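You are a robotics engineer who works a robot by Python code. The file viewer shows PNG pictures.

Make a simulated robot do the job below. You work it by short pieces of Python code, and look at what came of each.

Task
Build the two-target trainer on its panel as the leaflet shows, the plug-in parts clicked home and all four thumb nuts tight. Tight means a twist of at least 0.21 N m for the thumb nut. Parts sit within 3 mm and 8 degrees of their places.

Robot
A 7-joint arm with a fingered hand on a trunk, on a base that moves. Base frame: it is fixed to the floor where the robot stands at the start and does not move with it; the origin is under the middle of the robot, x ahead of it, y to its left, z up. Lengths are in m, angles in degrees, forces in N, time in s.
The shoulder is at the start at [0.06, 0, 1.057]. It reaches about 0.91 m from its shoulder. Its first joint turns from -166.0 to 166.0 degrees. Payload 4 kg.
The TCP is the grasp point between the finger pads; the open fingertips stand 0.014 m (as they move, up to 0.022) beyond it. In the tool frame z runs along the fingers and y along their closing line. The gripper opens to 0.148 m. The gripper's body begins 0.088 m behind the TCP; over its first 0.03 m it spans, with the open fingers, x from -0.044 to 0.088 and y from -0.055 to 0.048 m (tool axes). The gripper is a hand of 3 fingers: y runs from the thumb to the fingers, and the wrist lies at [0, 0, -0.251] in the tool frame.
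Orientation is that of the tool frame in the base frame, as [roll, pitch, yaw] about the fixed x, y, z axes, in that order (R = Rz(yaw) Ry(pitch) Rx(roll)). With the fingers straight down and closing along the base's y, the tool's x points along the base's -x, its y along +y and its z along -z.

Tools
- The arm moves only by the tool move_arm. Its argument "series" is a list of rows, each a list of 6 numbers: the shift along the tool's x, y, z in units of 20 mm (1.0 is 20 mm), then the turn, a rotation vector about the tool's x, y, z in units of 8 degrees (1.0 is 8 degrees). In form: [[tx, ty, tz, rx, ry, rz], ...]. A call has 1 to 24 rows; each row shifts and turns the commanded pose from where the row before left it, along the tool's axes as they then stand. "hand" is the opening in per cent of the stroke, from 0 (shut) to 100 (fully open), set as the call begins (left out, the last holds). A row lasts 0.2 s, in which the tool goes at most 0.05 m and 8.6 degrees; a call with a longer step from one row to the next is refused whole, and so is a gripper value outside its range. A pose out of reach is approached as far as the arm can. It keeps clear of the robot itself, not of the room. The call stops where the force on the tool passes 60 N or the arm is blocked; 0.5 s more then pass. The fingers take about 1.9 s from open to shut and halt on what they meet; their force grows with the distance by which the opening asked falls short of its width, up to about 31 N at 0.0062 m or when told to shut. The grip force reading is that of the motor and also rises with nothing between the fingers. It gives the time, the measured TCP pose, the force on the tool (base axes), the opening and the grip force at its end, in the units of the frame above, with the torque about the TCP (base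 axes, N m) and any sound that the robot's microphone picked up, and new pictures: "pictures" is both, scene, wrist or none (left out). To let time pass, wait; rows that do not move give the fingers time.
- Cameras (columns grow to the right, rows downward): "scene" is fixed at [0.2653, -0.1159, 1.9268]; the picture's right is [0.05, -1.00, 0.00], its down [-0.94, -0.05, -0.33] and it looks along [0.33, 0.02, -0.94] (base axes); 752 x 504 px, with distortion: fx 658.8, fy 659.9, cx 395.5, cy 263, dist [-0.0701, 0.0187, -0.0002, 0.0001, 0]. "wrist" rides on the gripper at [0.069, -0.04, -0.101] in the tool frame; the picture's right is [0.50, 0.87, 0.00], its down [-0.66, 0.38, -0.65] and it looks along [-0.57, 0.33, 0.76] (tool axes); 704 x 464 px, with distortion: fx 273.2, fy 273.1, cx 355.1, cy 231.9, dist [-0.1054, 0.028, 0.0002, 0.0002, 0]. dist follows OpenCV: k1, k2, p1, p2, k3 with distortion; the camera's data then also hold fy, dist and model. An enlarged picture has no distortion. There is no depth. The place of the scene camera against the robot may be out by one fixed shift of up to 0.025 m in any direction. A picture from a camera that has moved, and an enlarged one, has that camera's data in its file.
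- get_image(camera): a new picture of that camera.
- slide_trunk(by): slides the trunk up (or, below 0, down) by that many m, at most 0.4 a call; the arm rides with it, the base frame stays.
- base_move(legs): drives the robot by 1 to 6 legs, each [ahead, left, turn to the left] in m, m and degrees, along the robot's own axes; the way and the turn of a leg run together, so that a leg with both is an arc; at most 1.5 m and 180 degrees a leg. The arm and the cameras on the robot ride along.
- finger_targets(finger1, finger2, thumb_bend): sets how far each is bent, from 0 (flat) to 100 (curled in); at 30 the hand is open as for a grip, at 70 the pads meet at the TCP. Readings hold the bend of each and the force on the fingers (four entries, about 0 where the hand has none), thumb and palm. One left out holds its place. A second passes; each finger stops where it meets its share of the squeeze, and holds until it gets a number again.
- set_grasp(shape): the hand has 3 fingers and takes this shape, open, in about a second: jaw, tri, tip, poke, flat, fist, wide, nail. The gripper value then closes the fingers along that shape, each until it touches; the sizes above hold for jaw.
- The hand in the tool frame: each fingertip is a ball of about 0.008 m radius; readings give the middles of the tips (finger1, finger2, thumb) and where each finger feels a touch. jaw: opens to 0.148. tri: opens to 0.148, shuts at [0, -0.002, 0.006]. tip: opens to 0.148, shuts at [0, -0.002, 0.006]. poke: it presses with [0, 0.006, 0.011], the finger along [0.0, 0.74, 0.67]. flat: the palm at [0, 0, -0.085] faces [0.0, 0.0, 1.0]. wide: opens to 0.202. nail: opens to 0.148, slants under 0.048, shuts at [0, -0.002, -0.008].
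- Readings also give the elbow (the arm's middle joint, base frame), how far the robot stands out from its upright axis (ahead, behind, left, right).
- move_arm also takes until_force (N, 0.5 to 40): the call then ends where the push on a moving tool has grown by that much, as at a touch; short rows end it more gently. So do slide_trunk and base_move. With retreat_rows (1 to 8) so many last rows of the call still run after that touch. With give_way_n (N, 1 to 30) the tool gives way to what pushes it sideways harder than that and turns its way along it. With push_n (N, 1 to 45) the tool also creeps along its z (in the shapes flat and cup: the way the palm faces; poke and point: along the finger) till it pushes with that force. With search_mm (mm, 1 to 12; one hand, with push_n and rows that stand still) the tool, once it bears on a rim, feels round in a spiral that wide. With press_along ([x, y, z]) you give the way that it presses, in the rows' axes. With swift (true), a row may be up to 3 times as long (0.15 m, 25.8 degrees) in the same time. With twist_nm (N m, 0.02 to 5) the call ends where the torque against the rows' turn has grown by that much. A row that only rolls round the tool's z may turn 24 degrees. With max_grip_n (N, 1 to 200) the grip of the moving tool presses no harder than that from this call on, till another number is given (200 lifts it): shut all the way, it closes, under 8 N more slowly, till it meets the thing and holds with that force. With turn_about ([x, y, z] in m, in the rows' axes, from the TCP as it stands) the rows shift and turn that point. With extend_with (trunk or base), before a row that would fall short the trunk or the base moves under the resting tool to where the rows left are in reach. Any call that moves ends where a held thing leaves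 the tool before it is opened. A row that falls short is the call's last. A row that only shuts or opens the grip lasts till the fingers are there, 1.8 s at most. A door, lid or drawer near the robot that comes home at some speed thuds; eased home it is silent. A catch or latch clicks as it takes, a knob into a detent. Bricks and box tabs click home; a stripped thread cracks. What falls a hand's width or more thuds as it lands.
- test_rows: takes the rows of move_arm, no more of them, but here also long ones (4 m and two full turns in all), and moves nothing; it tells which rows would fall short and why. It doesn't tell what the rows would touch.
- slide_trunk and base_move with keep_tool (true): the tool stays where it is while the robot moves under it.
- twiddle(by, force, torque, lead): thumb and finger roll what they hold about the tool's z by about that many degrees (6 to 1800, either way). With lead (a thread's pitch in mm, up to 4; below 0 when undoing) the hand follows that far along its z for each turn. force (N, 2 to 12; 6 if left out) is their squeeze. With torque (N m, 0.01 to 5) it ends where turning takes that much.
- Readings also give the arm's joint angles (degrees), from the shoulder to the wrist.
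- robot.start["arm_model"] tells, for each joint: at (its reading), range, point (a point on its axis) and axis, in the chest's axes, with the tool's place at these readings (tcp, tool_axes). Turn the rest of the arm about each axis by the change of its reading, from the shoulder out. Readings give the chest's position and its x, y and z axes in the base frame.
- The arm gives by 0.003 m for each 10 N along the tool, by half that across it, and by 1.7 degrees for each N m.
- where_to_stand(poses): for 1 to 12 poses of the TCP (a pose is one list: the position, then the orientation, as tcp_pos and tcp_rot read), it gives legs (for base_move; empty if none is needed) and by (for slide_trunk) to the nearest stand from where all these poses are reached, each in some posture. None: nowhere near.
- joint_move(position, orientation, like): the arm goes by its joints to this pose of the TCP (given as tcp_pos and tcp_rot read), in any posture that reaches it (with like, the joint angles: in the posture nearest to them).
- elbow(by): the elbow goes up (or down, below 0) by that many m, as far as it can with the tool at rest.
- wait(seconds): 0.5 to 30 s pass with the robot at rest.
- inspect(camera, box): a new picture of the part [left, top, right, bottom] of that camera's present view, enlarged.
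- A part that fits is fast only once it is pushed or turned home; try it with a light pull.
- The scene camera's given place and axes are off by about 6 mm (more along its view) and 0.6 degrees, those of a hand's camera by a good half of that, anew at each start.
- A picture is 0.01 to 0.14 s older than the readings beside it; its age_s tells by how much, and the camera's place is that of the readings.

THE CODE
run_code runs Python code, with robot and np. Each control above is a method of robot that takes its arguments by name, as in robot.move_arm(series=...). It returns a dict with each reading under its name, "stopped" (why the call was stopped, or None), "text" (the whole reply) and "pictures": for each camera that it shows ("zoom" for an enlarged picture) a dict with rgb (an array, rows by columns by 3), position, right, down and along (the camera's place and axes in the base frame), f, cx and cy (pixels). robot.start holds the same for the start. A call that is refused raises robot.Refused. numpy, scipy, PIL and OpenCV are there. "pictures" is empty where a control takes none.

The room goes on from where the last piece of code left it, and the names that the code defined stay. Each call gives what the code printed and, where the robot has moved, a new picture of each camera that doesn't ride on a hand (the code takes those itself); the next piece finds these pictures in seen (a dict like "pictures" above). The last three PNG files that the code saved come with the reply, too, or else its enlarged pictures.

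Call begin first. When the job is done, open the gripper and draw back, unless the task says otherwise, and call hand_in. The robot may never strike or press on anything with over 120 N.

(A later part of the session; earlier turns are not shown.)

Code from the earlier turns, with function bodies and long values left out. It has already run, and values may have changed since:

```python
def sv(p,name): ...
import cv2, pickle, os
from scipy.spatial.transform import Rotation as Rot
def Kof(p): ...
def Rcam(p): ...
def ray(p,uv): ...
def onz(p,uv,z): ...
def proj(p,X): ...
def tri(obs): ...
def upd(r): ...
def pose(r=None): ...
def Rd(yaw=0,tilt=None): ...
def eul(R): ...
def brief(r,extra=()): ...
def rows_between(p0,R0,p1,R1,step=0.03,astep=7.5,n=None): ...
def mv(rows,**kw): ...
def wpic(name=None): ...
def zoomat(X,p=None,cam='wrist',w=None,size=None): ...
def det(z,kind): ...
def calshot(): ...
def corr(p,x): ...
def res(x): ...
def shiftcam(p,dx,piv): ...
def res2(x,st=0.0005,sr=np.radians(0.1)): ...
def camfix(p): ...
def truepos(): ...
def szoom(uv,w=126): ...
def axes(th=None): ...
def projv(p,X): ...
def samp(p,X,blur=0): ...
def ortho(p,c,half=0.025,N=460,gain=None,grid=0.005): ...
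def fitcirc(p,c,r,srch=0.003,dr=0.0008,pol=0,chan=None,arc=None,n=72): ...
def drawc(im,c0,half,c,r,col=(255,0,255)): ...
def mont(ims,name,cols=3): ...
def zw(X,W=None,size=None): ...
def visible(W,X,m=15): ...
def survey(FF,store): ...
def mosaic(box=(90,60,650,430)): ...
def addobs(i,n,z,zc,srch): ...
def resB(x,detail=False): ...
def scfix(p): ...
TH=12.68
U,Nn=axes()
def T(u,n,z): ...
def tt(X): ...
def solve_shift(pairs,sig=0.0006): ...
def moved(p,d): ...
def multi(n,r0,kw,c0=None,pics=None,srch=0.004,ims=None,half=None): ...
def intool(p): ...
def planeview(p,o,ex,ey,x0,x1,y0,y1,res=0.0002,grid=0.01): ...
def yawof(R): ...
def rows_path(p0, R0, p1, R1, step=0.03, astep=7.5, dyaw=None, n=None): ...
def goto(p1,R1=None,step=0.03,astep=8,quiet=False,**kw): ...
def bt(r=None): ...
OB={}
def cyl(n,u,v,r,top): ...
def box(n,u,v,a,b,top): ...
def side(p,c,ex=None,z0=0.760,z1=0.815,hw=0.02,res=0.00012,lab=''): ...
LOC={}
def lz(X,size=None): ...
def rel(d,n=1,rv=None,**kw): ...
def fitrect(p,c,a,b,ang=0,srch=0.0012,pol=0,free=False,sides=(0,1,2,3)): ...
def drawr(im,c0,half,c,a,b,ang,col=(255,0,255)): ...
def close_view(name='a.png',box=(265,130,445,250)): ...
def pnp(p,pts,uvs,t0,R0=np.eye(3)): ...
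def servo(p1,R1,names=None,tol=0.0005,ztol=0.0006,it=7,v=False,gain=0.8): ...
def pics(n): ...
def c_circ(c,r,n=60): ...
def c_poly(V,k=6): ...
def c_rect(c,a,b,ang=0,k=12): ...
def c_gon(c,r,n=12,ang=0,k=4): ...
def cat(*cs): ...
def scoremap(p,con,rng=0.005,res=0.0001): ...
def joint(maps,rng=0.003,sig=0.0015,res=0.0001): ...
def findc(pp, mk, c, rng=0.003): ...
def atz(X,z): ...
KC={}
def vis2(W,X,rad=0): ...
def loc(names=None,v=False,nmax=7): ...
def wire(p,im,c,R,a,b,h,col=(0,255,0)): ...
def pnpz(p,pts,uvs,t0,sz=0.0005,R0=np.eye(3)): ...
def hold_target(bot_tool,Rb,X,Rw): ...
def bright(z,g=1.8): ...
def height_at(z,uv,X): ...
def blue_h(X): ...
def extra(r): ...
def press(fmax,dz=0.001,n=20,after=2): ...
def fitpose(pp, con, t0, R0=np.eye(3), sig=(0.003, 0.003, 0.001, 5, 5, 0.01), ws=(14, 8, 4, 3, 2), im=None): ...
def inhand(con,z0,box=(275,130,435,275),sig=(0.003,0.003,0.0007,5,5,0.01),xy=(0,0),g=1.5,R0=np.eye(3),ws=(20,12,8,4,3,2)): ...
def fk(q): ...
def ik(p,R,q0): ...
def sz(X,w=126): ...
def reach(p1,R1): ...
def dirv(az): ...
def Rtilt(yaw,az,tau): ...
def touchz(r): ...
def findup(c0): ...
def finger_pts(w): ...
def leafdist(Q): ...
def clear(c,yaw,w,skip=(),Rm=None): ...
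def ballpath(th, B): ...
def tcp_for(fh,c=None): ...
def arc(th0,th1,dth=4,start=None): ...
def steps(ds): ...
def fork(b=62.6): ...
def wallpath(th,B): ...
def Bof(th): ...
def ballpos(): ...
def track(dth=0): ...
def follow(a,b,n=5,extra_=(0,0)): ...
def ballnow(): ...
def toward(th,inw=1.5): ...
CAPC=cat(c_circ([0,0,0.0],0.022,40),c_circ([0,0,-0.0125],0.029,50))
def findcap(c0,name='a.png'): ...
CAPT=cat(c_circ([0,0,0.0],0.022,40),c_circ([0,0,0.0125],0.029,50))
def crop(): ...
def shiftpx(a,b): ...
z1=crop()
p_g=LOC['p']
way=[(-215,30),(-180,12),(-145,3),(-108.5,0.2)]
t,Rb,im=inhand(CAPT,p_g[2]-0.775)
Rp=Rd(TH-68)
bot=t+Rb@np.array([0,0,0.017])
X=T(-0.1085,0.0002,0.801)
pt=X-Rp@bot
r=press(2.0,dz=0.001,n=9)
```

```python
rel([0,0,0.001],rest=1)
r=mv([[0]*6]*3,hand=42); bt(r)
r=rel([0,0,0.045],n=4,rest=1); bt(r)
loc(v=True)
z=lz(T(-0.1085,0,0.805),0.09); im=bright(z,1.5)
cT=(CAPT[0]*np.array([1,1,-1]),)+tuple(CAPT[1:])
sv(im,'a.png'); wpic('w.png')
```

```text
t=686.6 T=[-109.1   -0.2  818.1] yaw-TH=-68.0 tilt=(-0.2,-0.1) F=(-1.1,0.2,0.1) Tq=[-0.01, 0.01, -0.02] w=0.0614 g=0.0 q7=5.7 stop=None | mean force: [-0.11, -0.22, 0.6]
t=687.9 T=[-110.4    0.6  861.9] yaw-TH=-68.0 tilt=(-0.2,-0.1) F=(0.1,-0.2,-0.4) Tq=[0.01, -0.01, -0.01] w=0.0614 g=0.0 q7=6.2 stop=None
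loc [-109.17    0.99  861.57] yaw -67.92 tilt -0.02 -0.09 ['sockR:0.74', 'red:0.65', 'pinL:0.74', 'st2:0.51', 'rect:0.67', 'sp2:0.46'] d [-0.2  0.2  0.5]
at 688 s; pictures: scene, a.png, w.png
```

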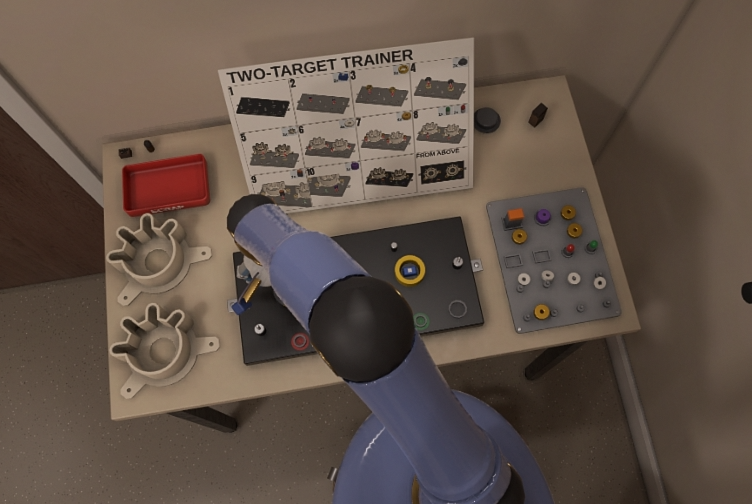

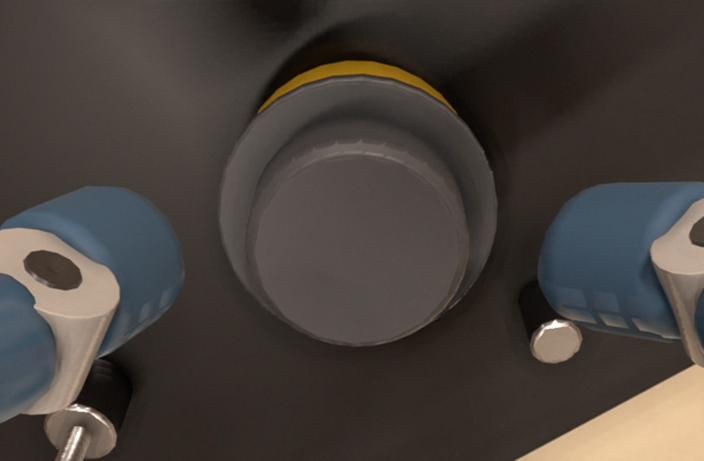

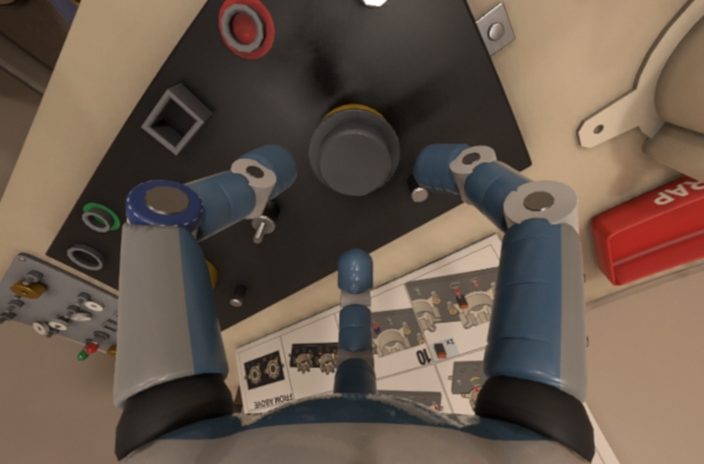

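```python
z=lz(T(-0.1085,0,0.805),0.09); im=bright(z,1.5)
t,R,q=fitpose(z,CAPC,T(-0.1085,0,0.813),sig=(0.004,0.004,0.003,4,4,0.01),ws=(20,14,8,4,3,2),im=im); print('cap',tt(t)*1000,Rot.from_matrix(R).as_rotvec(degrees=True),q); sv(im,'a.png')
c2=T(0.3187,0.2977,0.78)
for yw in [-90,-60,-30,-120]:
    print(yw,robot.where_to_stand(poses=[list(c2)+list(eul(Rd(TH+yw)))]))
r=robot.wait(seconds=0.5); print(r['text'])
sv(sz(T(0.33,0.22,0.76),200),'b.png')
```

```text
cap [-109.2717   -0.8439  813.3653] [0.5131 0.2914 0.    ] 0.8222222222222222
-90 {'stopped': None, 'text': 'legs: [[0.15, -0.075, 0.0]]\nby: 0.0', 'legs': [[0.15, -0.075, 0.0]], 'by': 0.0, 'pictures': {}}
-60 {'stopped': None, 'text': 'legs: [[0.15, -0.075, 0.0]]\nby: 0.0', 'legs': [[0.15, -0.075, 0.0]], 'by': 0.0, 'pictures': {}}
-30 {'stopped': None, 'text': 'legs: [[0.15, -0.075, 0.0]]\nby: 0.0', 'legs': [[0.15, -0.075, 0.0]], 'by': 0.0, 'pictures': {}}
-120 {'stopped': None, 'text': 'legs: [[0.15, -0.075, 0.0]]\nby: 0.0', 'legs': [[0.15, -0.075, 0.0]], 'by': 0.0, 'pictures': {}}
t: 688.4
tcp_pos: [0.5712, 0.0709, 0.8618]
tcp_rot: [-180.0, -0.2, 124.7]
force: [0.8, 0.5, 0.1]
mean force: [-0.04, 0.18, -0.46]
torque: [-0.01, -0.02, 0.0]
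width: 0.0614
gripper_force: 0.0
shape: tip
bend: [53.0, 53.0, 54.0]
finger forces: [0.1, 0.0, 0.1, 0.0, 0.0, 0.0]
fingertips: [[0.0341, 0.0188, 0.006], [-0.0341, 0.0197, 0.0061], [-0.0008, -0.0387, 0.006]]
joint angles: [-33.0, 31.1, -3.0, 106.2, 2.4, 42.9, 6.2]
elbow: [0.3845, -0.0939, 1.3256]
trunk travel left (down, up): [-0.491, 0.099]
robot x, y, heading: [0.1825, -0.2478, 12.6]
stands out: [0.513, 0.346, 0.32, 0.318]
chest position: [0.1833, -0.2506, 1.055]
chest axes: [[0.9769, 0.2137, -0.0001], [-0.2137, 0.9769, -0.0001], [0.0, 0.0001, 1.0]]
at 688 s; pictures: scene, a.png, b.png
```

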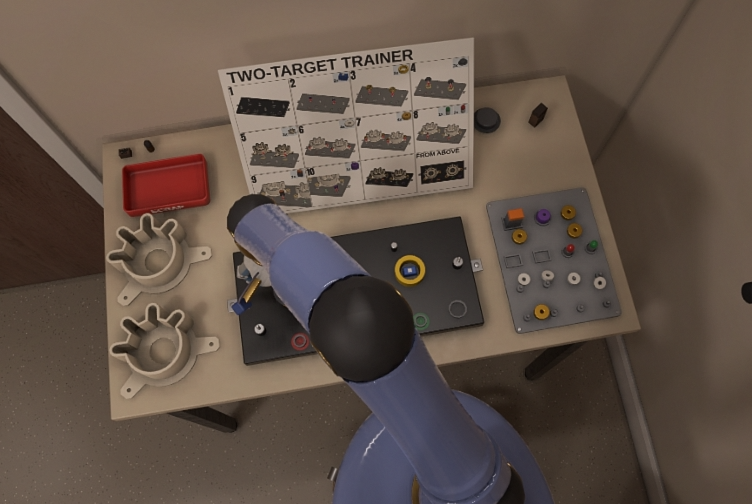

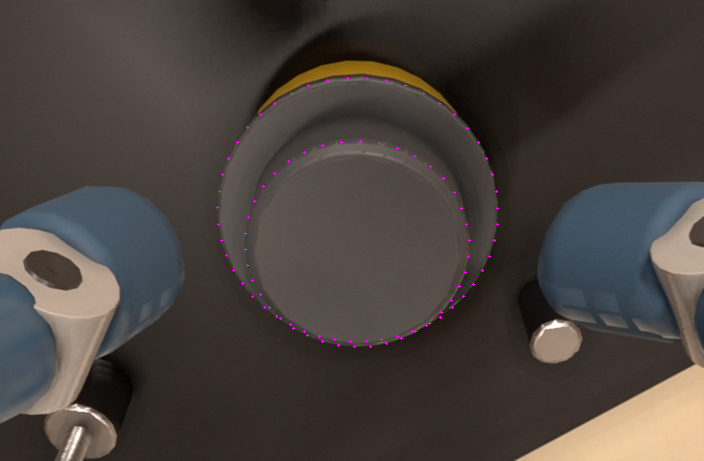

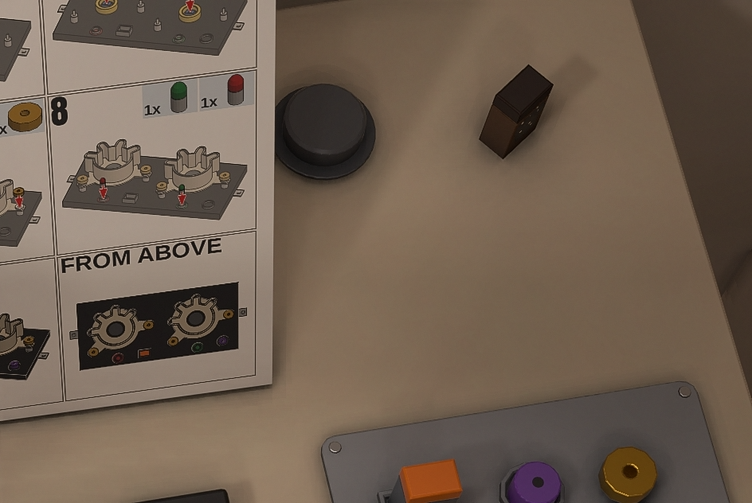

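```python
KC['capL']=(CAPC[0]+T(-0.1093,-0.0008,0.8134),)+tuple(CAPC[1:])
print(OB)
goto(T(-0.05,-0.06,0.95),Rd(TH-68))
r=robot.set_grasp(shape='poke'); print(r['text'])
r=robot.wait(seconds=1.5); print(r['fingertips'],r['bend'])
wpic('w.png')
```

```text
{'tray': ('b', 377, -10.5, 99.5, 130, 763.8), 'panel': ('b', 8, -11.5, 213.5, 104.5, 780.1), 'table': ('b', 0, 100, 500.0, 300.0, 758), 'nest1': ('b', 303, -5, 15.75, 11.75, 768.7), 'nest2': ('b', 358, -5, 15.75, 11.75, 768.7), 'pu': ('c', 377.9, 70.2, 12, 781.4), 'nestpu': ('c', 378, 70, 17, 768.7), 'orange': ('b', 317.7, 70, 13.5, 8.75, 809.5), 'nestor': ('b', 317.7, 70, 18.0, 13.5, 768.7), 'ledR': ('c', 407.5, -5, 7, 794.5), 'ledG': ('c', 452.5, -5, 7, 794.5), 'nestR': ('c', 407.5, -5, 12, 768.7), 'nestG': ('c', 452.5, -5, 12, 768.7), 'nutA': ('c', np.float64(322.74468024891206), np.float64(37.072200073228615), 14, 779.3), 'nutB': ('c', np.float64(426.03958296589866), np.float64(69.90140201621709), 14, 779.3), 'nutC': ('c', np.float64(428.537285179225), np.float64(31.201574812387634), 14, 779.3), 'nutD': ('c', 328, -112, 15, 783), 'w1': ('c', 313.8, -43.5, 11, 769.3), 'w2': ('c', 358, -45, 11, 775), 'w3': ('c', 403, -60, 11, 777.3), 'w4': ('c', 451, -74, 11, 775), 'ped00': ('c', 302.8, -60, 7, 772.3), 'peg00': ('c', 302.8, -60, 2.7, 780), 'ped10': ('c', 302.8, -115, 7, 772.3), 'peg10': ('c', 302.8, -115, 2.7, 780), 'ped01': ('c', 352.8, -60, 7, 772.3), 'peg01': ('c', 352.8, -60, 2.7, 780), 'ped11': ('c', 352.8, -115, 7, 772.3), 'peg11': ('c', 352.8, -115, 2.7, 780), 'ped02': ('c', 402.8, -60, 7, 772.3), 'peg02': ('c', 402.8, -60, 2.7, 780), 'ped12': ('c', 402.8, -115, 7, 772.3), 'peg12': ('c', 402.8, -115, 2.7, 780), 'ped03': ('c', 452.8, -60, 7, 772.3), 'peg03': ('c', 452.8, -60, 2.7, 780), 'ped13': ('c', 452.8, -115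, 7, 772.3), 'peg13': ('c', 452.8, -115, 2.7, 780), 'stud1': ('c', np.float64(-169.87000154325514), np.float64(-62.30807734784706), 3, 820), 'spacer1': ('c', np.float64(-169.87000154325514), np.float64(-62.30807734784706), 9, 801), 'stud2': ('c', np.float64(-19.471740911859484), np.float64(-0.032780640150622), 3, 820), 'spacer2': ('c', np.float64(-19.471740911859484), np.float64(-0.032780640150622), 9, 801), 'stud3': ('c', np.float64(45.43265395905415), np.float64(-62.34209233737224), 3, 820), 'spacer3': ('c', np.float64(45.43265395905415), np.float64(-62.34209233737224), 9, 801), 'stud4': ('c', np.float64(195.7792473237692), np.float64(-0.07273077732797391), 3, 820), 'spacer4': ('c', np.float64(195.7792473237692), np.float64(-0.07273077732797391), 9, 801), 'bossL': ('c', -107.6, 0, 18, 785.3), 'pinL': ('c', -128.1, 49.5, 6, 801), 'bossR': ('c', 107.6, 0, 18, 785.3), 'pinR': ('c', 87.1, 49.5, 6, 801), 'sockR': ('c', -104.6, -92, 11.7, 787), 'sockG': ('c', 110.7, -92, 11.7, 787), 'rect': ('b', -33, -88, 17.5, 13.0, 792), 'buzz': ('c', 180, -82, 16.5, 786), 'blueL': ('b', -107.6, 0, 11.0, 7.0, 795.5), 'blueR': ('b', 107.6, 0, 11.0, 7.0, 795.5), 'ringL': ('c', -108.5, 0.2, 27, 798), 'ringR': ('c', 108.1, 0.7, 27, 798), 'burnt': ('c', 418, 281, 17, 805), 'leafbase': ('b', 50, 250, 212.0, 94.0, 763), 'cap1': ('c', 318.7, 297.7, 29, 777), 'hF': ('c', -352.8, 109.2, 52, 808), 'hFb': ('c', -352.8, 109.2, 64, 762), 'hFl': ('b', -272, 109.2, 23.0, 15.0, 762), 'hF0': ('c', np.float64(-304.7167388793148), np.float64(157.28326112068524), 14, 808), 'hF1': ('c', np.float64(-352.8), np.float64(177.2), 14, 808), 'hF2': ('c', np.float64(-400.88326112068523), np.float64(157.28326112068524), 14, 808), 'hF3': ('c', np.float64(-420.8), np.float64(109.20000000000002), 14, 808), 'hN': ('c', -352.8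, -63.2, 52, 808), 'hNb': ('c', -352.8, -63.2, 64, 762), 'hNl': ('b', -272, -63.2, 23.0, 15.0, 762), 'hN0': ('c', np.float64(-304.7167388793148), np.float64(-15.116738879314774), 14, 808), 'hN1': ('c', np.float64(-352.8), np.float64(4.799999999999997), 14, 808), 'hN2': ('c', np.float64(-400.88326112068523), np.float64(-15.116738879314767), 14, 808), 'hN3': ('c', np.float64(-420.8), np.float64(-63.199999999999996), 14, 808), 'lugL': ('b', -217, 0, 12.0, 12.0, 764), 'lugR': ('b', 233, 0, 12.0, 12.0, 764), 'scrap': ('b', -325, 255, 82.5, 50.0, 795)}
t=689.9 T=[-50.7 -59.  950.4] yaw-TH=-68.1 tilt=(-0.3,-0.0) F=(-0.5,-0.2,-0.5) Tq=[0.02, 0.02, 0.01] w=0.0614 g=0.0 q7=3.9 stop=None
t: 691.5
tcp_pos: [0.5263, -0.0004, 0.9502]
tcp_rot: [-180.0, -0.2, 124.7]
force: [-0.9, 0.2, 0.1]
torque: [-0.03, 0.01, -0.01]
width: 0.0001
gripper_force: 0.0
shape: poke
bend: [78.0, 78.0, 94.0]
finger forces: [0.0, 0.0, 0.0, 0.1, 0.0, 0.1]
fingertips: [[0.0147, 0.0087, -0.0309], [-0.0144, 0.0085, -0.0311], [0.0004, 0.0033, 0.0055]]
joint angles: [-30.9, 10.7, -3.9, 119.1, 1.1, 50.3, 3.9]
elbow: [0.3144, -0.1734, 1.3804]
trunk travel left (down, up): [-0.491, 0.099]
robot x, y, heading: [0.1825, -0.2478, 12.6]
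stands out: [0.457, 0.346, 0.32, 0.318]
chest position: [0.1832, -0.2506, 1.055]
chest axes: [[0.9769, 0.2137, 0.0], [-0.2137, 0.9769, -0.0001], [0.0, 0.0001, 1.0]]
[[0.0163, 0.0086, -0.0331], [-0.0175, 0.0099, -0.0327], [-0.0006, 0.0005, 0.0065]] [78.0, 78.0, 89.0]
at 693 s; pictures: scene, w.png
```

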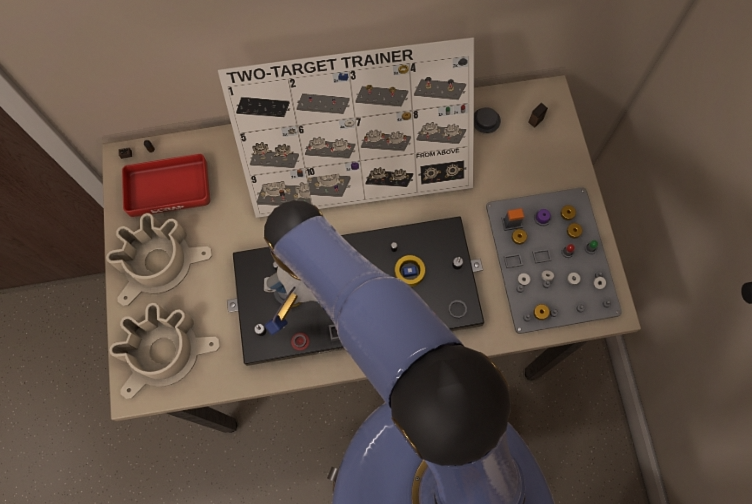

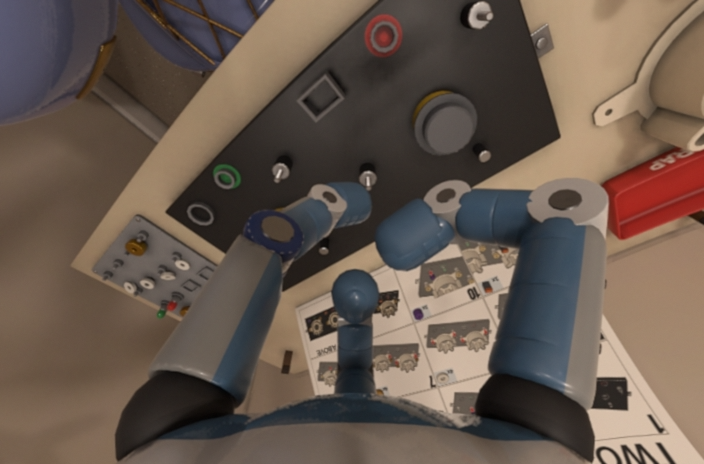

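```python
W=intool(wpic())
def onplane(p,uv,n,d):
    a=onz(p,uv,0.0); o=p['position']; v=a-o; s=(d-o@n)/(v@n); return o+s*v
for az,side,pts in [(30,-1,[(447,192),(555,200)]),(270,1,[(326,194),(274,236)])]:
    e=np.array([np.cos(np.radians(az)),np.sin(np.radians(az)),0]); nn=np.array([-e[1],e[0],0])*side
    for uv in pts:
        X=onplane(W,uv,nn,0.0095); print(az,np.round([X@e*1000,X[2]*1000],1))
```

```text
30 [ 40.9 -23.4]
30 [ 64.4 -44.9]
270 [19.  -8.1]
270 [ 33.  -41.1]
at 693 s; pictures: none, as the robot has not moved
```

```python
def poke_pts():
    out=[]
    for az,ch in [(30,[(40,-84),(64.4,-44.9),(41,-23.4),(19,-33)]),(150,[(40,-84),(64.4,-44.9),(41,-23.4),(19,-33)]),(270,[(40,-84),(33,-41),(19,-8),(0.5,6.5)])]:
        c,s=np.cos(np.radians(az)),np.sin(np.radians(az))
        for a,b in zip(ch[:-1],ch[1:]):
            for k in np.linspace(0,1,8):
                q=np.array(a)+(np.array(b)-np.array(a))*k; out.append([q[0]*c,q[0]*s,q[1],10])
    out[-1][3]=8.5; out[-2][3]=8.5
    out+=[[0,0,-105,50],[0,0,-135,52],[0,0,-170,48],[0,0,-210,45],[0,0,-251,50],[75,-43,-110,22]]
    return np.array(out)
PK=poke_pts(); TIPK=np.array([0,-0.5,6.5])
def pk_eval(tip,Rm):
    Wd=(PK[:,:3]-TIPK)@Rm.T; Q=np.c_[Wd@U,Wd@Nn,Wd[:,2]]+tip
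    res={'leaf':(leafdist(Q)-PK[:,3]).min()}
    for n in ['burnt','leafbase','orange','pu']:
        o=OB[n]
        if o[0]=='c': h=np.maximum(np.hypot(Q[:,0]-o[1],Q[:,1]-o[2])-o[3],0)
        else: h=np.hypot(np.maximum(np.abs(Q[:,0]-o[1])-o[3],0),np.maximum(np.abs(Q[:,1]-o[2])-o[4],0))
        res[n]=(np.hypot(h,np.maximum(Q[:,2]-o[-1],0))-PK[:,3]).min()
    res['low']=(Q[:48,2]-10).min()
    res['reach']=np.hypot(Q[-2,0]-116.6,Q[-2,1]+389)
    return {k:round(float(v)) for k,v in res.items()}
c2=np.array([318.7,297.7]); dv=np.array([26,-103.]); dv/=np.linalg.norm(dv)
for yw,az,tau in [(104,104,28),(104,110,30),(104,120,30),(110,110,26),(120,120,30),(120,104,26),(104,104,24)]:
    Rm=Rtilt(yw,az,tau); print(yw,az,tau)
    for s in [-38,0,40,76]:
        print('   ',s,pk_eval(np.r_[c2+dv*s,772],Rm))
```

```text
104 104 28
    -38 {'leaf': 17, 'burnt': 17, 'leafbase': 23, 'orange': 158, 'pu': 174, 'low': 779, 'reach': 645}
    0 {'leaf': 19, 'burnt': 12, 'leafbase': 29, 'orange': 125, 'pu': 142, 'low': 779, 'reach': 614}
    40 {'leaf': 18, 'burnt': 36, 'leafbase': 36, 'orange': 93, 'pu': 108, 'low': 779, 'reach': 582}
    76 {'leaf': 27, 'burnt': 62, 'leafbase': 42, 'orange': 64, 'pu': 80, 'low': 779, 'reach': 555}
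104 110 30
    -38 {'leaf': 24, 'burnt': 16, 'leafbase': 25, 'orange': 155, 'pu': 169, 'low': 776, 'reach': 647}
    0 {'leaf': 27, 'burnt': 10, 'leafbase': 31, 'orange': 122, 'pu': 138, 'low': 776, 'reach': 617}
    40 {'leaf': 19, 'burnt': 35, 'leafbase': 38, 'orange': 91, 'pu': 104, 'low': 776, 'reach': 585}
    76 {'leaf': 30, 'burnt': 61, 'leafbase': 44, 'orange': 62, 'pu': 76, 'low': 776, 'reach': 558}
104 120 30
    -38 {'leaf': 36, 'burnt': 14, 'leafbase': 29, 'orange': 160, 'pu': 172, 'low': 773, 'reach': 664}
    0 {'leaf': 37, 'burnt': 6, 'leafbase': 35, 'orange': 128, 'pu': 140, 'low': 773, 'reach': 634}
    40 {'leaf': 23, 'burnt': 32, 'leafbase': 43, 'orange': 96, 'pu': 106, 'low': 773, 'reach': 603}
    76 {'leaf': 35, 'burnt': 59, 'leafbase': 50, 'orange': 68, 'pu': 78, 'low': 773, 'reach': 577}
110 110 26
    -38 {'leaf': 23, 'burnt': 18, 'leafbase': 27, 'orange': 164, 'pu': 179, 'low': 780, 'reach': 659}
    0 {'leaf': 24, 'burnt': 5, 'leafbase': 33, 'orange': 132, 'pu': 146, 'low': 780, 'reach': 628}
    40 {'leaf': 23, 'burnt': 28, 'leafbase': 41, 'orange': 98, 'pu': 112, 'low': 780, 'reach': 597}
    76 {'leaf': 34, 'burnt': 56, 'leafbase': 47, 'orange': 67, 'pu': 83, 'low': 780, 'reach': 569}
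120 120 30
    -38 {'leaf': 36, 'burnt': 21, 'leafbase': 31, 'orange': 160, 'pu': 172, 'low': 777, 'reach': 664}
    0 {'leaf': 38, 'burnt': -3, 'leafbase': 39, 'orange': 128, 'pu': 140, 'low': 777, 'reach': 634}
    40 {'leaf': 35, 'burnt': 16, 'leafbase': 48, 'orange': 95, 'pu': 106, 'low': 777, 'reach': 603}
    76 {'leaf': 47, 'burnt': 47, 'leafbase': 55, 'orange': 61, 'pu': 78, 'low': 777, 'reach': 577}
120 104 26
    -38 {'leaf': 16, 'burnt': 24, 'leafbase': 27, 'orange': 163, 'pu': 179, 'low': 776, 'reach': 652}
    0 {'leaf': 18, 'burnt': 4, 'leafbase': 34, 'orange': 130, 'pu': 146, 'low': 776, 'reach': 621}
    40 {'leaf': 27, 'burnt': 21, 'leafbase': 42, 'orange': 97, 'pu': 112, 'low': 776, 'reach': 589}
    76 {'leaf': 41, 'burnt': 50, 'leafbase': 49, 'orange': 62, 'pu': 83, 'low': 776, 'reach': 561}
104 104 24
    -38 {'leaf': 15, 'burnt': 19, 'leafbase': 25, 'orange': 168, 'pu': 184, 'low': 781, 'reach': 659}
    0 {'leaf': 17, 'burnt': 11, 'leafbase': 31, 'orange': 135, 'pu': 150, 'low': 781, 'reach': 627}
    40 {'leaf': 17, 'burnt': 35, 'leafbase': 38, 'orange': 100, 'pu': 115, 'low': 781, 'reach': 595}
    76 {'leaf': 26, 'burnt': 61, 'leafbase': 44, 'orange': 71, 'pu': 87, 'low': 781, 'reach': 567}
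at 693 s; pictures: none, as the robot has not moved
```

```python
best=[]
for da in [-90,-84,-78]:
  dv=np.array([np.cos(np.radians(da)),np.sin(np.radians(da))])
  for yw in range(70,112,6):
    for az in range(86,122,6):
        for tau in [26,29,32]:
            Rm=Rtilt(yw,az,tau); rs=[pk_eval(np.r_[c2+dv*s,772],Rm) for s in [-40,-25,-10,5,20,40,60,76]]
            m=lambda k:min(r[k] for r in rs)
            if rs[0]['reach']<=648 and m('low')>=776: best.append((min(m('leaf'),m('burnt')),da,yw,az,tau,m('leaf'),m('burnt'),m('low'),rs[0]['reach']))
for b in sorted(best,reverse=True)[:8]: print(b)
sv(sz(T(0.37,0.29,0.77),130),'b.png')
```

```text
(12, -78, 100, 104, 29, 14, 12, 777, 644)
(10, -78, 106, 98, 29, 10, 10, 776, 638)
(10, -78, 100, 98, 32, 10, 14, 776, 627)
(10, -78, 100, 98, 29, 10, 14, 777, 638)
(9, -78, 106, 98, 26, 9, 10, 778, 648)
(9, -78, 100, 98, 26, 9, 14, 779, 648)
(9, -84, 106, 98, 29, 11, 9, 776, 640)
(8, -78, 106, 104, 32, 18, 8, 776, 635)
at 693 s; pictures: b.png
```

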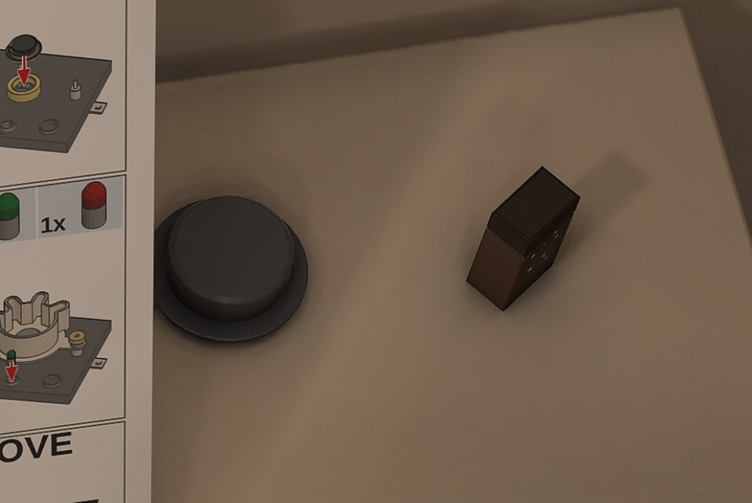

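```python
da=-78; dv=np.array([np.cos(np.radians(da)),np.sin(np.radians(da))])
for s in [-40,-25,-10,5,20,40,60,76]:
    best=[]
    for yw in range(80,126,4):
        for az in range(98,126,4):
            for tau in [26,28,30]:
                Rm=Rtilt(yw,az,tau); r=pk_eval(np.r_[c2+dv*s,772],Rm)
                if r['reach']<=649 and r['low']>=776: best.append((min(r['leaf'],r['burnt']),yw,az,tau,r['leaf'],r['burnt'],r['low'],r['reach']))
    print(s,sorted(best,reverse=True)[:3])
```

```text
-40 [(18, 112, 106, 30, 21, 18, 776, 644), (17, 108, 106, 30, 21, 17, 777, 644), (17, 100, 106, 30, 21, 17, 776, 644)]
-25 [(16, 92, 106, 26, 19, 16, 776, 644), (15, 124, 110, 26, 23, 15, 776, 649), (15, 96, 102, 30, 15, 15, 776, 626)]
-10 [(18, 92, 106, 26, 18, 18, 776, 631), (15, 96, 106, 28, 19, 15, 776, 625), (15, 96, 102, 30, 15, 16, 776, 614)]
5 [(21, 96, 106, 28, 22, 21, 776, 613), (21, 92, 106, 26, 21, 24, 776, 619), (20, 96, 106, 26, 21, 20, 777, 619)]
20 [(24, 100, 110, 28, 24, 25, 776, 606), (24, 100, 110, 26, 24, 24, 777, 612), (24, 100, 106, 30, 24, 27, 776, 594)]
40 [(26, 112, 118, 30, 26, 26, 776, 598), (25, 116, 110, 30, 26, 25, 776, 585), (25, 116, 106, 28, 25, 25, 776, 584)]
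60 [(36, 120, 114, 30, 36, 37, 776, 576), (36, 120, 114, 28, 36, 36, 777, 581), (36, 116, 122, 30, 36, 38, 776, 591)]
76 [(46, 124, 118, 30, 47, 46, 776, 571), (46, 124, 114, 28, 46, 47, 776, 568), (45, 124, 122, 30, 49, 45, 777, 579)]
at 693 s; pictures: none, as the robot has not moved
```

```python
def pk_R(s):
    S=[-40,5,25,45,76]; return Rtilt(np.interp(s,S,[97,96,103,114,120]),np.interp(s,S,[107,106,110,114,114]),28.5 if s<-20 else 28)
def pk_p(tip_mm,Rm): return T(*(np.array(tip_mm)/1000))-Rm@TIPK/1000
for s in [-40,-25,-10,5,20,40,60,76]: print(s,pk_eval(np.r_[c2+dv*s,772],pk_R(s)),pk_eval(np.r_[c2+dv*s,805],pk_R(s))['leaf'])
goto(T(0.25,-0.03,0.93),Rd(TH-150))
goto(T(0.36,0.05,0.92),Rd(TH+120))
Rm=pk_R(76)
goto(pk_p(np.r_[c2+dv*110+[10,0],850],Rm),Rm)
wpic('w.png')
```

```text
-40 {'leaf': 22, 'burnt': 17, 'leafbase': 24, 'orange': 160, 'pu': 174, 'low': 775, 'reach': 650} 16
-25 {'leaf': 20, 'burnt': 13, 'leafbase': 26, 'orange': 146, 'pu': 162, 'low': 775, 'reach': 637} 16
-10 {'leaf': 20, 'burnt': 14, 'leafbase': 28, 'orange': 134, 'pu': 150, 'low': 776, 'reach': 625} 19
5 {'leaf': 22, 'burnt': 21, 'leafbase': 30, 'orange': 121, 'pu': 138, 'low': 776, 'reach': 613} 18
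20 {'leaf': 24, 'burnt': 24, 'leafbase': 34, 'orange': 110, 'pu': 125, 'low': 776, 'reach': 605} 12
40 {'leaf': 23, 'burnt': 28, 'leafbase': 41, 'orange': 96, 'pu': 108, 'low': 778, 'reach': 595} 22
60 {'leaf': 33, 'burnt': 39, 'leafbase': 46, 'orange': 78, 'pu': 92, 'low': 778, 'reach': 581} 37
76 {'leaf': 42, 'burnt': 50, 'leafbase': 51, 'orange': 60, 'pu': 80, 'low': 777, 'reach': 568} 46
t=695.7 T=[253.4 -31.4 932. ] yaw-TH=-149.8 tilt=(0.3,0.1) F=(0.3,0.3,0.4) Tq=[0.0, 0.0, -0.02] w=0.0001 g=0.0 q7=29.3 stop=None
t=698.5 T=[358.3  49.1 919.9] yaw-TH=119.6 tilt=(-0.1,0.2) F=(0.3,-0.3,0.4) Tq=[0.01, -0.02, 0.0] w=0.0001 g=0.1 q7=98.2 stop=None
t=700.2 T=[353.8 187.7 853.4] yaw-TH=119.6 tilt=(-10.9,24.2) F=(0.5,0.1,0.5) Tq=[-0.03, 0.02, 0.04] w=0.0001 g=0.1 q7=80.3 stop=None
at 700 s; pictures: scene, w.png
```

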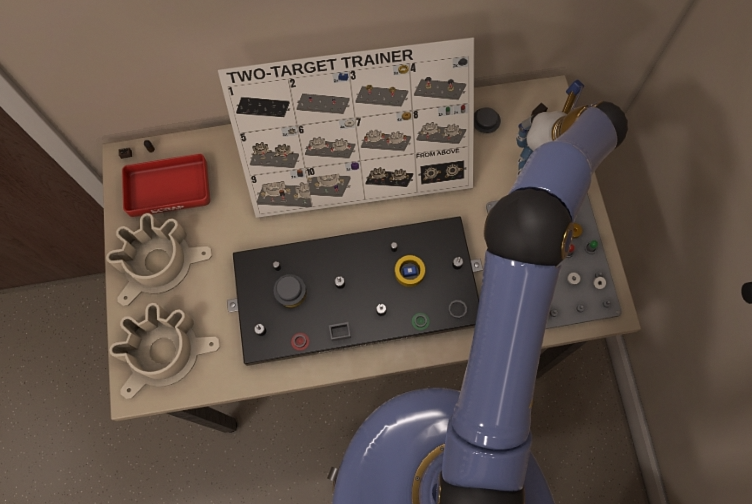

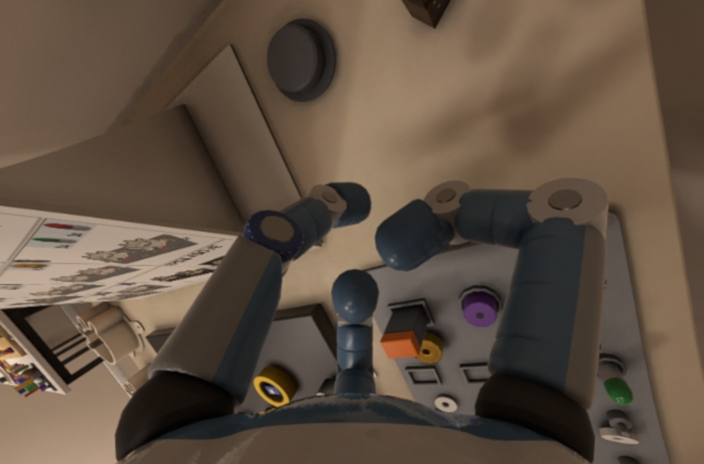

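```python
loc(v=True)
c2w=findcap(T(0.3187,0.2977,0.775),'a.png')
W=LOC['Wc']; im=bright(LOC['W'],1.5).copy()
def dots(im,W,P,col=(255,0,255)):
    for q in projv(W,np.array(P)): 
        if np.all(np.abs(q)<3000): cv2.circle(im,(int(round(q[0])),int(round(q[1]))),1,col,-1)
dots(im,W,[T(0.2608+0.012*b,0.1555+0.499*b,0.763+0.8665*b) for b in np.linspace(0,0.3,30)])
dots(im,W,[T(0.262,n,0.763) for n in np.linspace(0.156,0.344,20)],(0,255,0))
dots(im,W,[T(0.418,0.281,z) for z in np.linspace(0.758,0.805,8)],(0,255,255))
sv(cv2.resize(im,None,fx=1.6,fy=1.6,interpolation=cv2.INTER_CUBIC),'b.png')
for uv in [(186,104),(243,232),(232,46)]: print(uv,np.round(tt(onz(W,uv,0.763))*1000))
```

```text
loc [355.11 186.33 852.86] yaw 119.48 tilt -10.85 24.34 ['pu:0.70', 'nest:0.29', 'nest1:0.45'] d [ 0.6 -1.2  1. ]
cap [318.4512 297.4924 774.2929] 0.8444444444444444
(186, 104) [186. 335. 763.]
(243, 232) [173. 196. 763.]
(232, 46) [268. 342. 763.]
at 700 s; pictures: a.png, b.png
```

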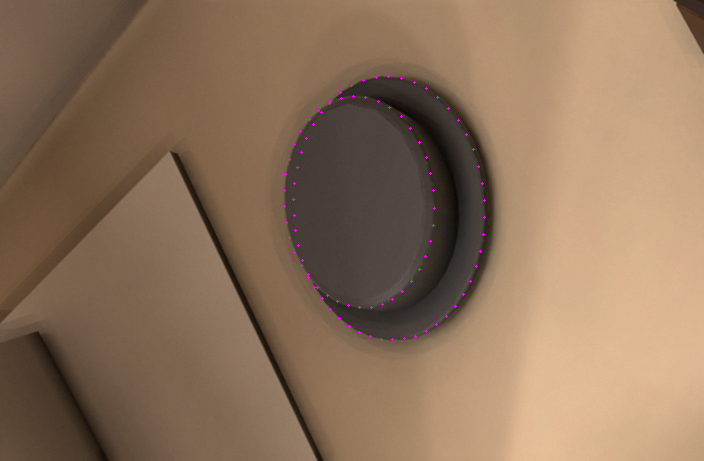

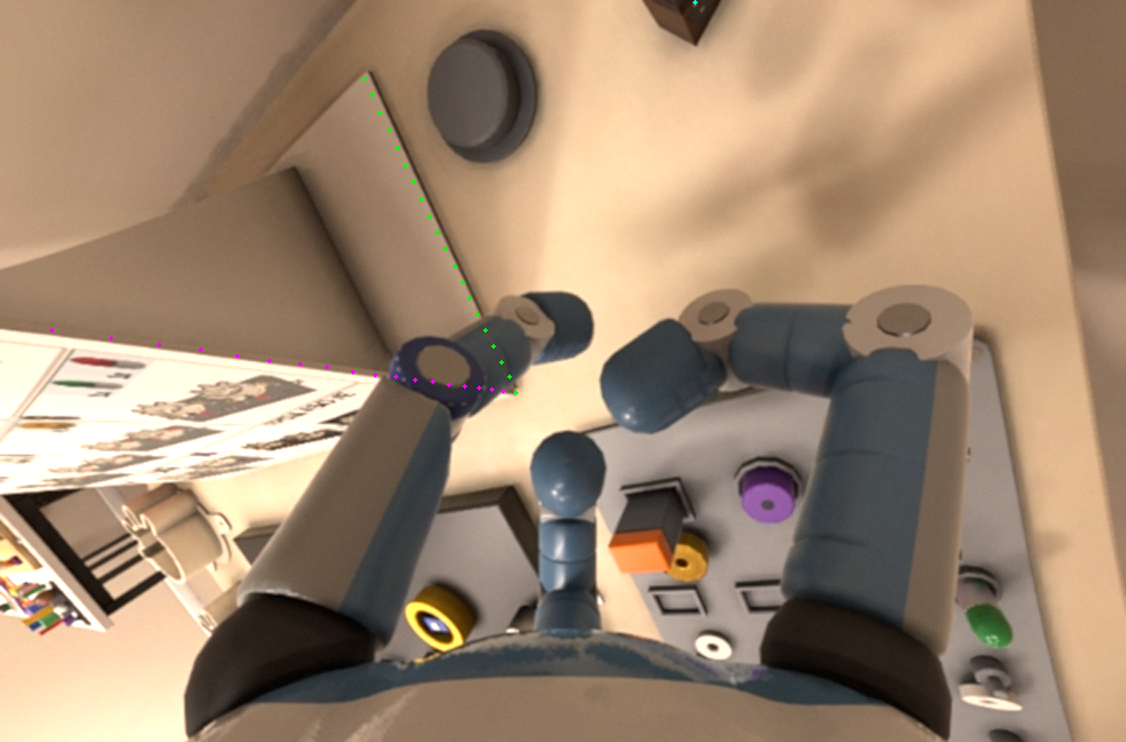

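```python
c2=np.array([318.5,297.5])
def pk_go(s,z,lat=0,step=0.012,**kw):
    Rm=pk_R(s); tip=np.r_[c2+dv*s+lat*np.array([-dv[1],dv[0]]),z]
    r=goto(pk_p(tip,Rm),Rm,step=step,astep=4,quiet=True,**kw); return r
def pk_tip():
    p,R=pose(); return np.round(tt(p+R@TIPK/1000)*1000,1)
for s,z in [(76,815),(45,797),(25,794),(5,794),(-20,794),(-41,794)]:
    print(s,pk_eval(np.r_[c2+dv*s,z],pk_R(s)))
    r=pk_go(s,z); print('   ',pk_tip(),r['force'],r['finger forces'],r['joint angles'])
wpic('w.png'); bt(r)
```

```text
76 {'leaf': 47, 'burnt': 58, 'leafbase': 78, 'orange': 68, 'pu': 100, 'low': 820, 'reach': 568}
    [333.9 223.  817.4] [0.3, 0.3, -0.2] [0.0, 0.0, 0.1, 0.0, 0.1, 0.0] [13.4, 56.5, -23.8, 75.8, 61.4, 46.9, 83.1]
45 {'leaf': 26, 'burnt': 33, 'leafbase': 59, 'orange': 95, 'pu': 120, 'low': 804, 'reach': 592}
    [326.8 254.2 797.3] [-0.9, 0.2, 0.0] [0.0, 0.0, 0.0, 0.0, 0.1, 0.0] [12.8, 63.3, -24.6, 65.9, 61.1, 49.1, 94.2]
25 {'leaf': 15, 'burnt': 28, 'leafbase': 51, 'orange': 117, 'pu': 133, 'low': 799, 'reach': 602}
    [324.8 273.4 792.9] [0.6, 0.2, -0.1] [0.0, 0.1, 0.0, 0.0, 0.0, 0.0] [10.7, 65.4, -26.7, 62.8, 61.9, 47.6, 107.4]
5 {'leaf': 21, 'burnt': 24, 'leafbase': 48, 'orange': 133, 'pu': 149, 'low': 798, 'reach': 612}
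    [317.8 291.4 792.8] [0.3, 0.0, 0.3] [0.1, 0.0, 0.1, 0.1, 0.0, 0.0] [8.8, 67.6, -28.6, 58.9, 61.9, 46.9, 117.7]
-20 {'leaf': 17, 'burnt': 17, 'leafbase': 46, 'orange': 154, 'pu': 170, 'low': 798, 'reach': 634}
    [317.4 316.5 796.2] [0.2, 0.2, -0.1] [0.0, 0.0, 0.0, 0.1, 0.0, 0.0] [9.9, 73.2, -30.5, 46.3, 59.2, 51.5, 125.4]
-41 {'leaf': 17, 'burnt': 21, 'leafbase': 44, 'orange': 170, 'pu': 187, 'low': 797, 'reach': 650}
    [308.4 339.5 794.3] [0.4, -0.5, -1.2] [0.0, 0.0, 0.0, 0.0, 0.0, 0.0] [11.0, 78.2, -31.5, 35.4, 58.0, 54.0, 131.6]
t=706.3 T=[309.4 336.1 799.8] yaw-TH=97.7 tilt=(-8.0,26.1) F=(0.6,0.3,-1.2) Tq=[-0.02, 0.01, -0.02] w=0.0001 g=0.1 q7=131.6 stop=None
at 706 s; pictures: scene, w.png
```

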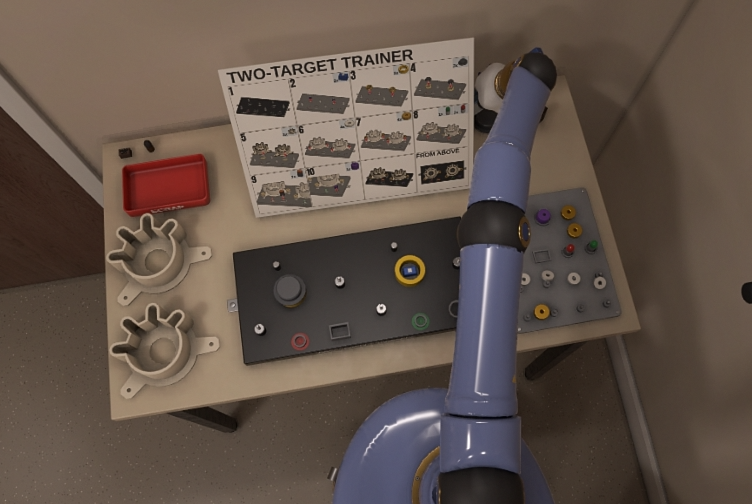

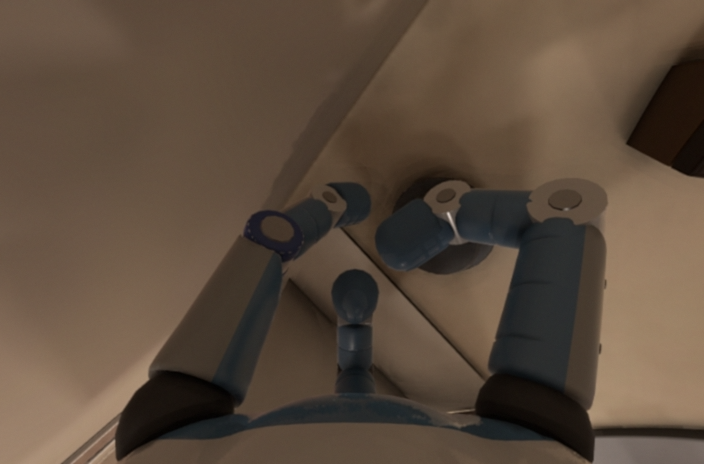

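```python
def seecap(c0,name='a.png'):
    W=wpic(); LOC.update(W=W,d=np.zeros(3),Wc=camfix(W)); return findcap(c0,name)
r=pk_go(-40,772.5,step=0.005,until_force=3); print(pk_tip(),r['force'],r['finger forces'],r['stopped'])
cc=seecap(T(0.3185,0.2975,0.775),'a.png')
for s in [-28,-16]:
    r=pk_go(s,772.5,step=0.004); print(pk_tip(),r['force'],r['finger forces'],r['stopped'])
tip=pk_tip(); cc=seecap(T(*((tip[:2]+dv*30)/1000),0.775),'b.png')
```

```text
[310.5 335.8 771.5] [0.5, -0.6, 0.1] [0.0, 0.0, 0.0, 0.0, 0.0, 0.0] None
cap [318.9035 298.2253 774.4008] 0.5111111111111111
[312.5 323.6 772.8] [0.3, 0.5, 0.6] [0.0, 0.0, 0.0, 0.0, 0.1, 0.1] None
[313.6 313.8 772.6] [-0.1, 0.9, -0.8] [0.0, 0.0, 0.0, 0.0, 0.3, 0.1] None
cap [320.6249 284.352  774.7194] 0.5222222222222223
at 710 s; pictures: scene, a.png, b.png
```

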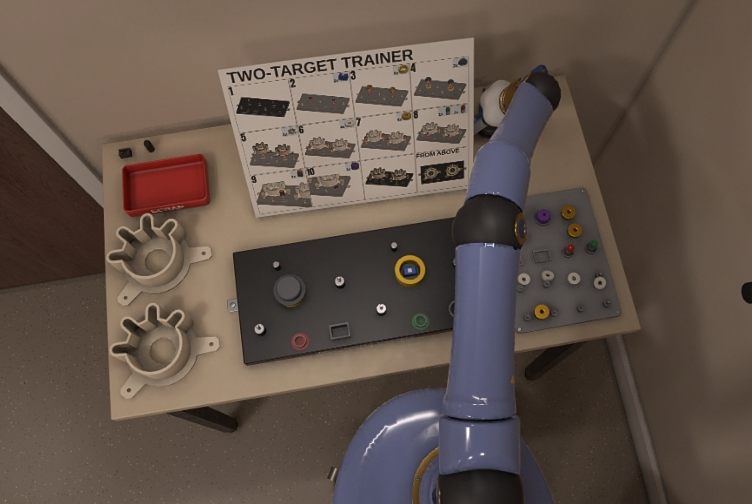

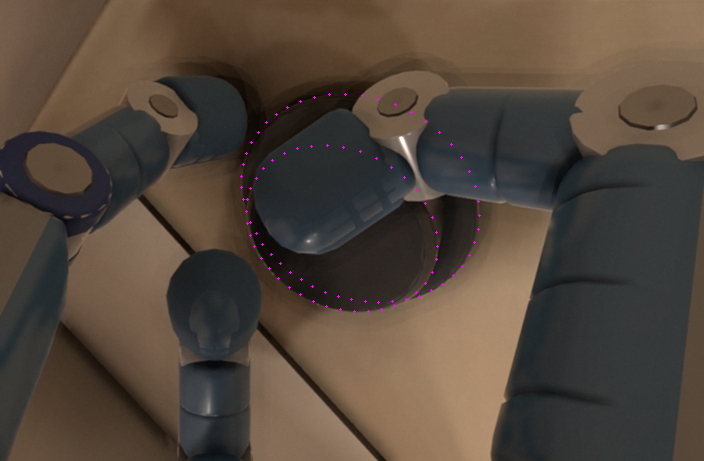

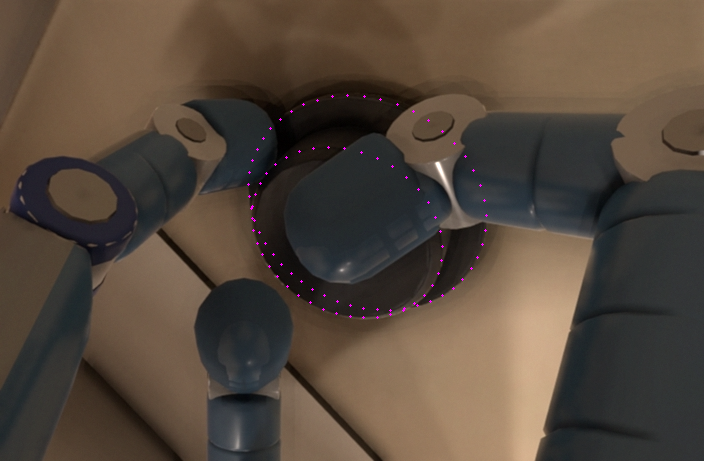

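```python
goal=np.array([342,192.]); perp=np.array([-dv[1],dv[0]])
s=-16
while s<76:
    c=tt(cc)[:2]*1000; g=goal-c; g/=np.linalg.norm(g)
    s=min(s+12,76); want=c+g*(s-((c-c2)@dv-30.3))-g*30.3; lat=float(np.clip((want-c2)@perp,-4,6))
    r=pk_go(s,772.5,lat,step=0.004); tip=pk_tip(); print(s,round(lat,1),tip,r['force'],r['finger forces'][4],r['stopped'],end=' ')
    cc=seecap(T(*((tip[:2]+g*30)/1000),0.775),'b.png')
    if abs((tt(cc)[:2]*1000-tip[:2])@perp)>14: break
wpic('w.png')
```

```text
-4 -1.0 [317.7 301.1 771.9] [0.4, 1.1, 0.0] 0.1 None cap [324.2659 273.3661 774.0999] 0.5222222222222223
8 0.5 [320.7 290.5 773.4] [-0.3, -0.6, 0.3] 0.1 None cap [326.3014 261.0634 774.2785] 0.5666666666666667
20 -0.2 [323.7 276.8 771.7] [-0.3, 0.8, 0.4] 0.3 None cap [328.5146 248.136  773.578 ] 0.6111111111111112
32 -1.0 [323.3 266.9 773.8] [-0.5, -0.5, 0.6] 0.0 None cap [329.4935 236.8078 774.2119] 0.6444444444444445
44 -3.0 [324.5 253.2 771.8] [0.0, 0.2, -0.2] 0.0 None cap [333.346  223.8755 774.8699] 0.5777777777777777
56 -1.8 [329.8 243.5 772.3] [0.0, 0.8, 0.5] 0.3 None cap [337.9122 212.6056 773.8269] 0.5333333333333333
68 1.6 [332.8 231.4 774.1] [0.3, -0.2, 1.1] 0.2 None cap [341.352  201.1403 774.5466] 0.5444444444444444
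76 5.5 [340.5 221.7 772.4] [0.1, -0.2, 0.1] 0.2 None cap [347.2703 193.0065 774.4814] 0.5555555555555556
at 719 s; pictures: scene, b.png, w.png
```

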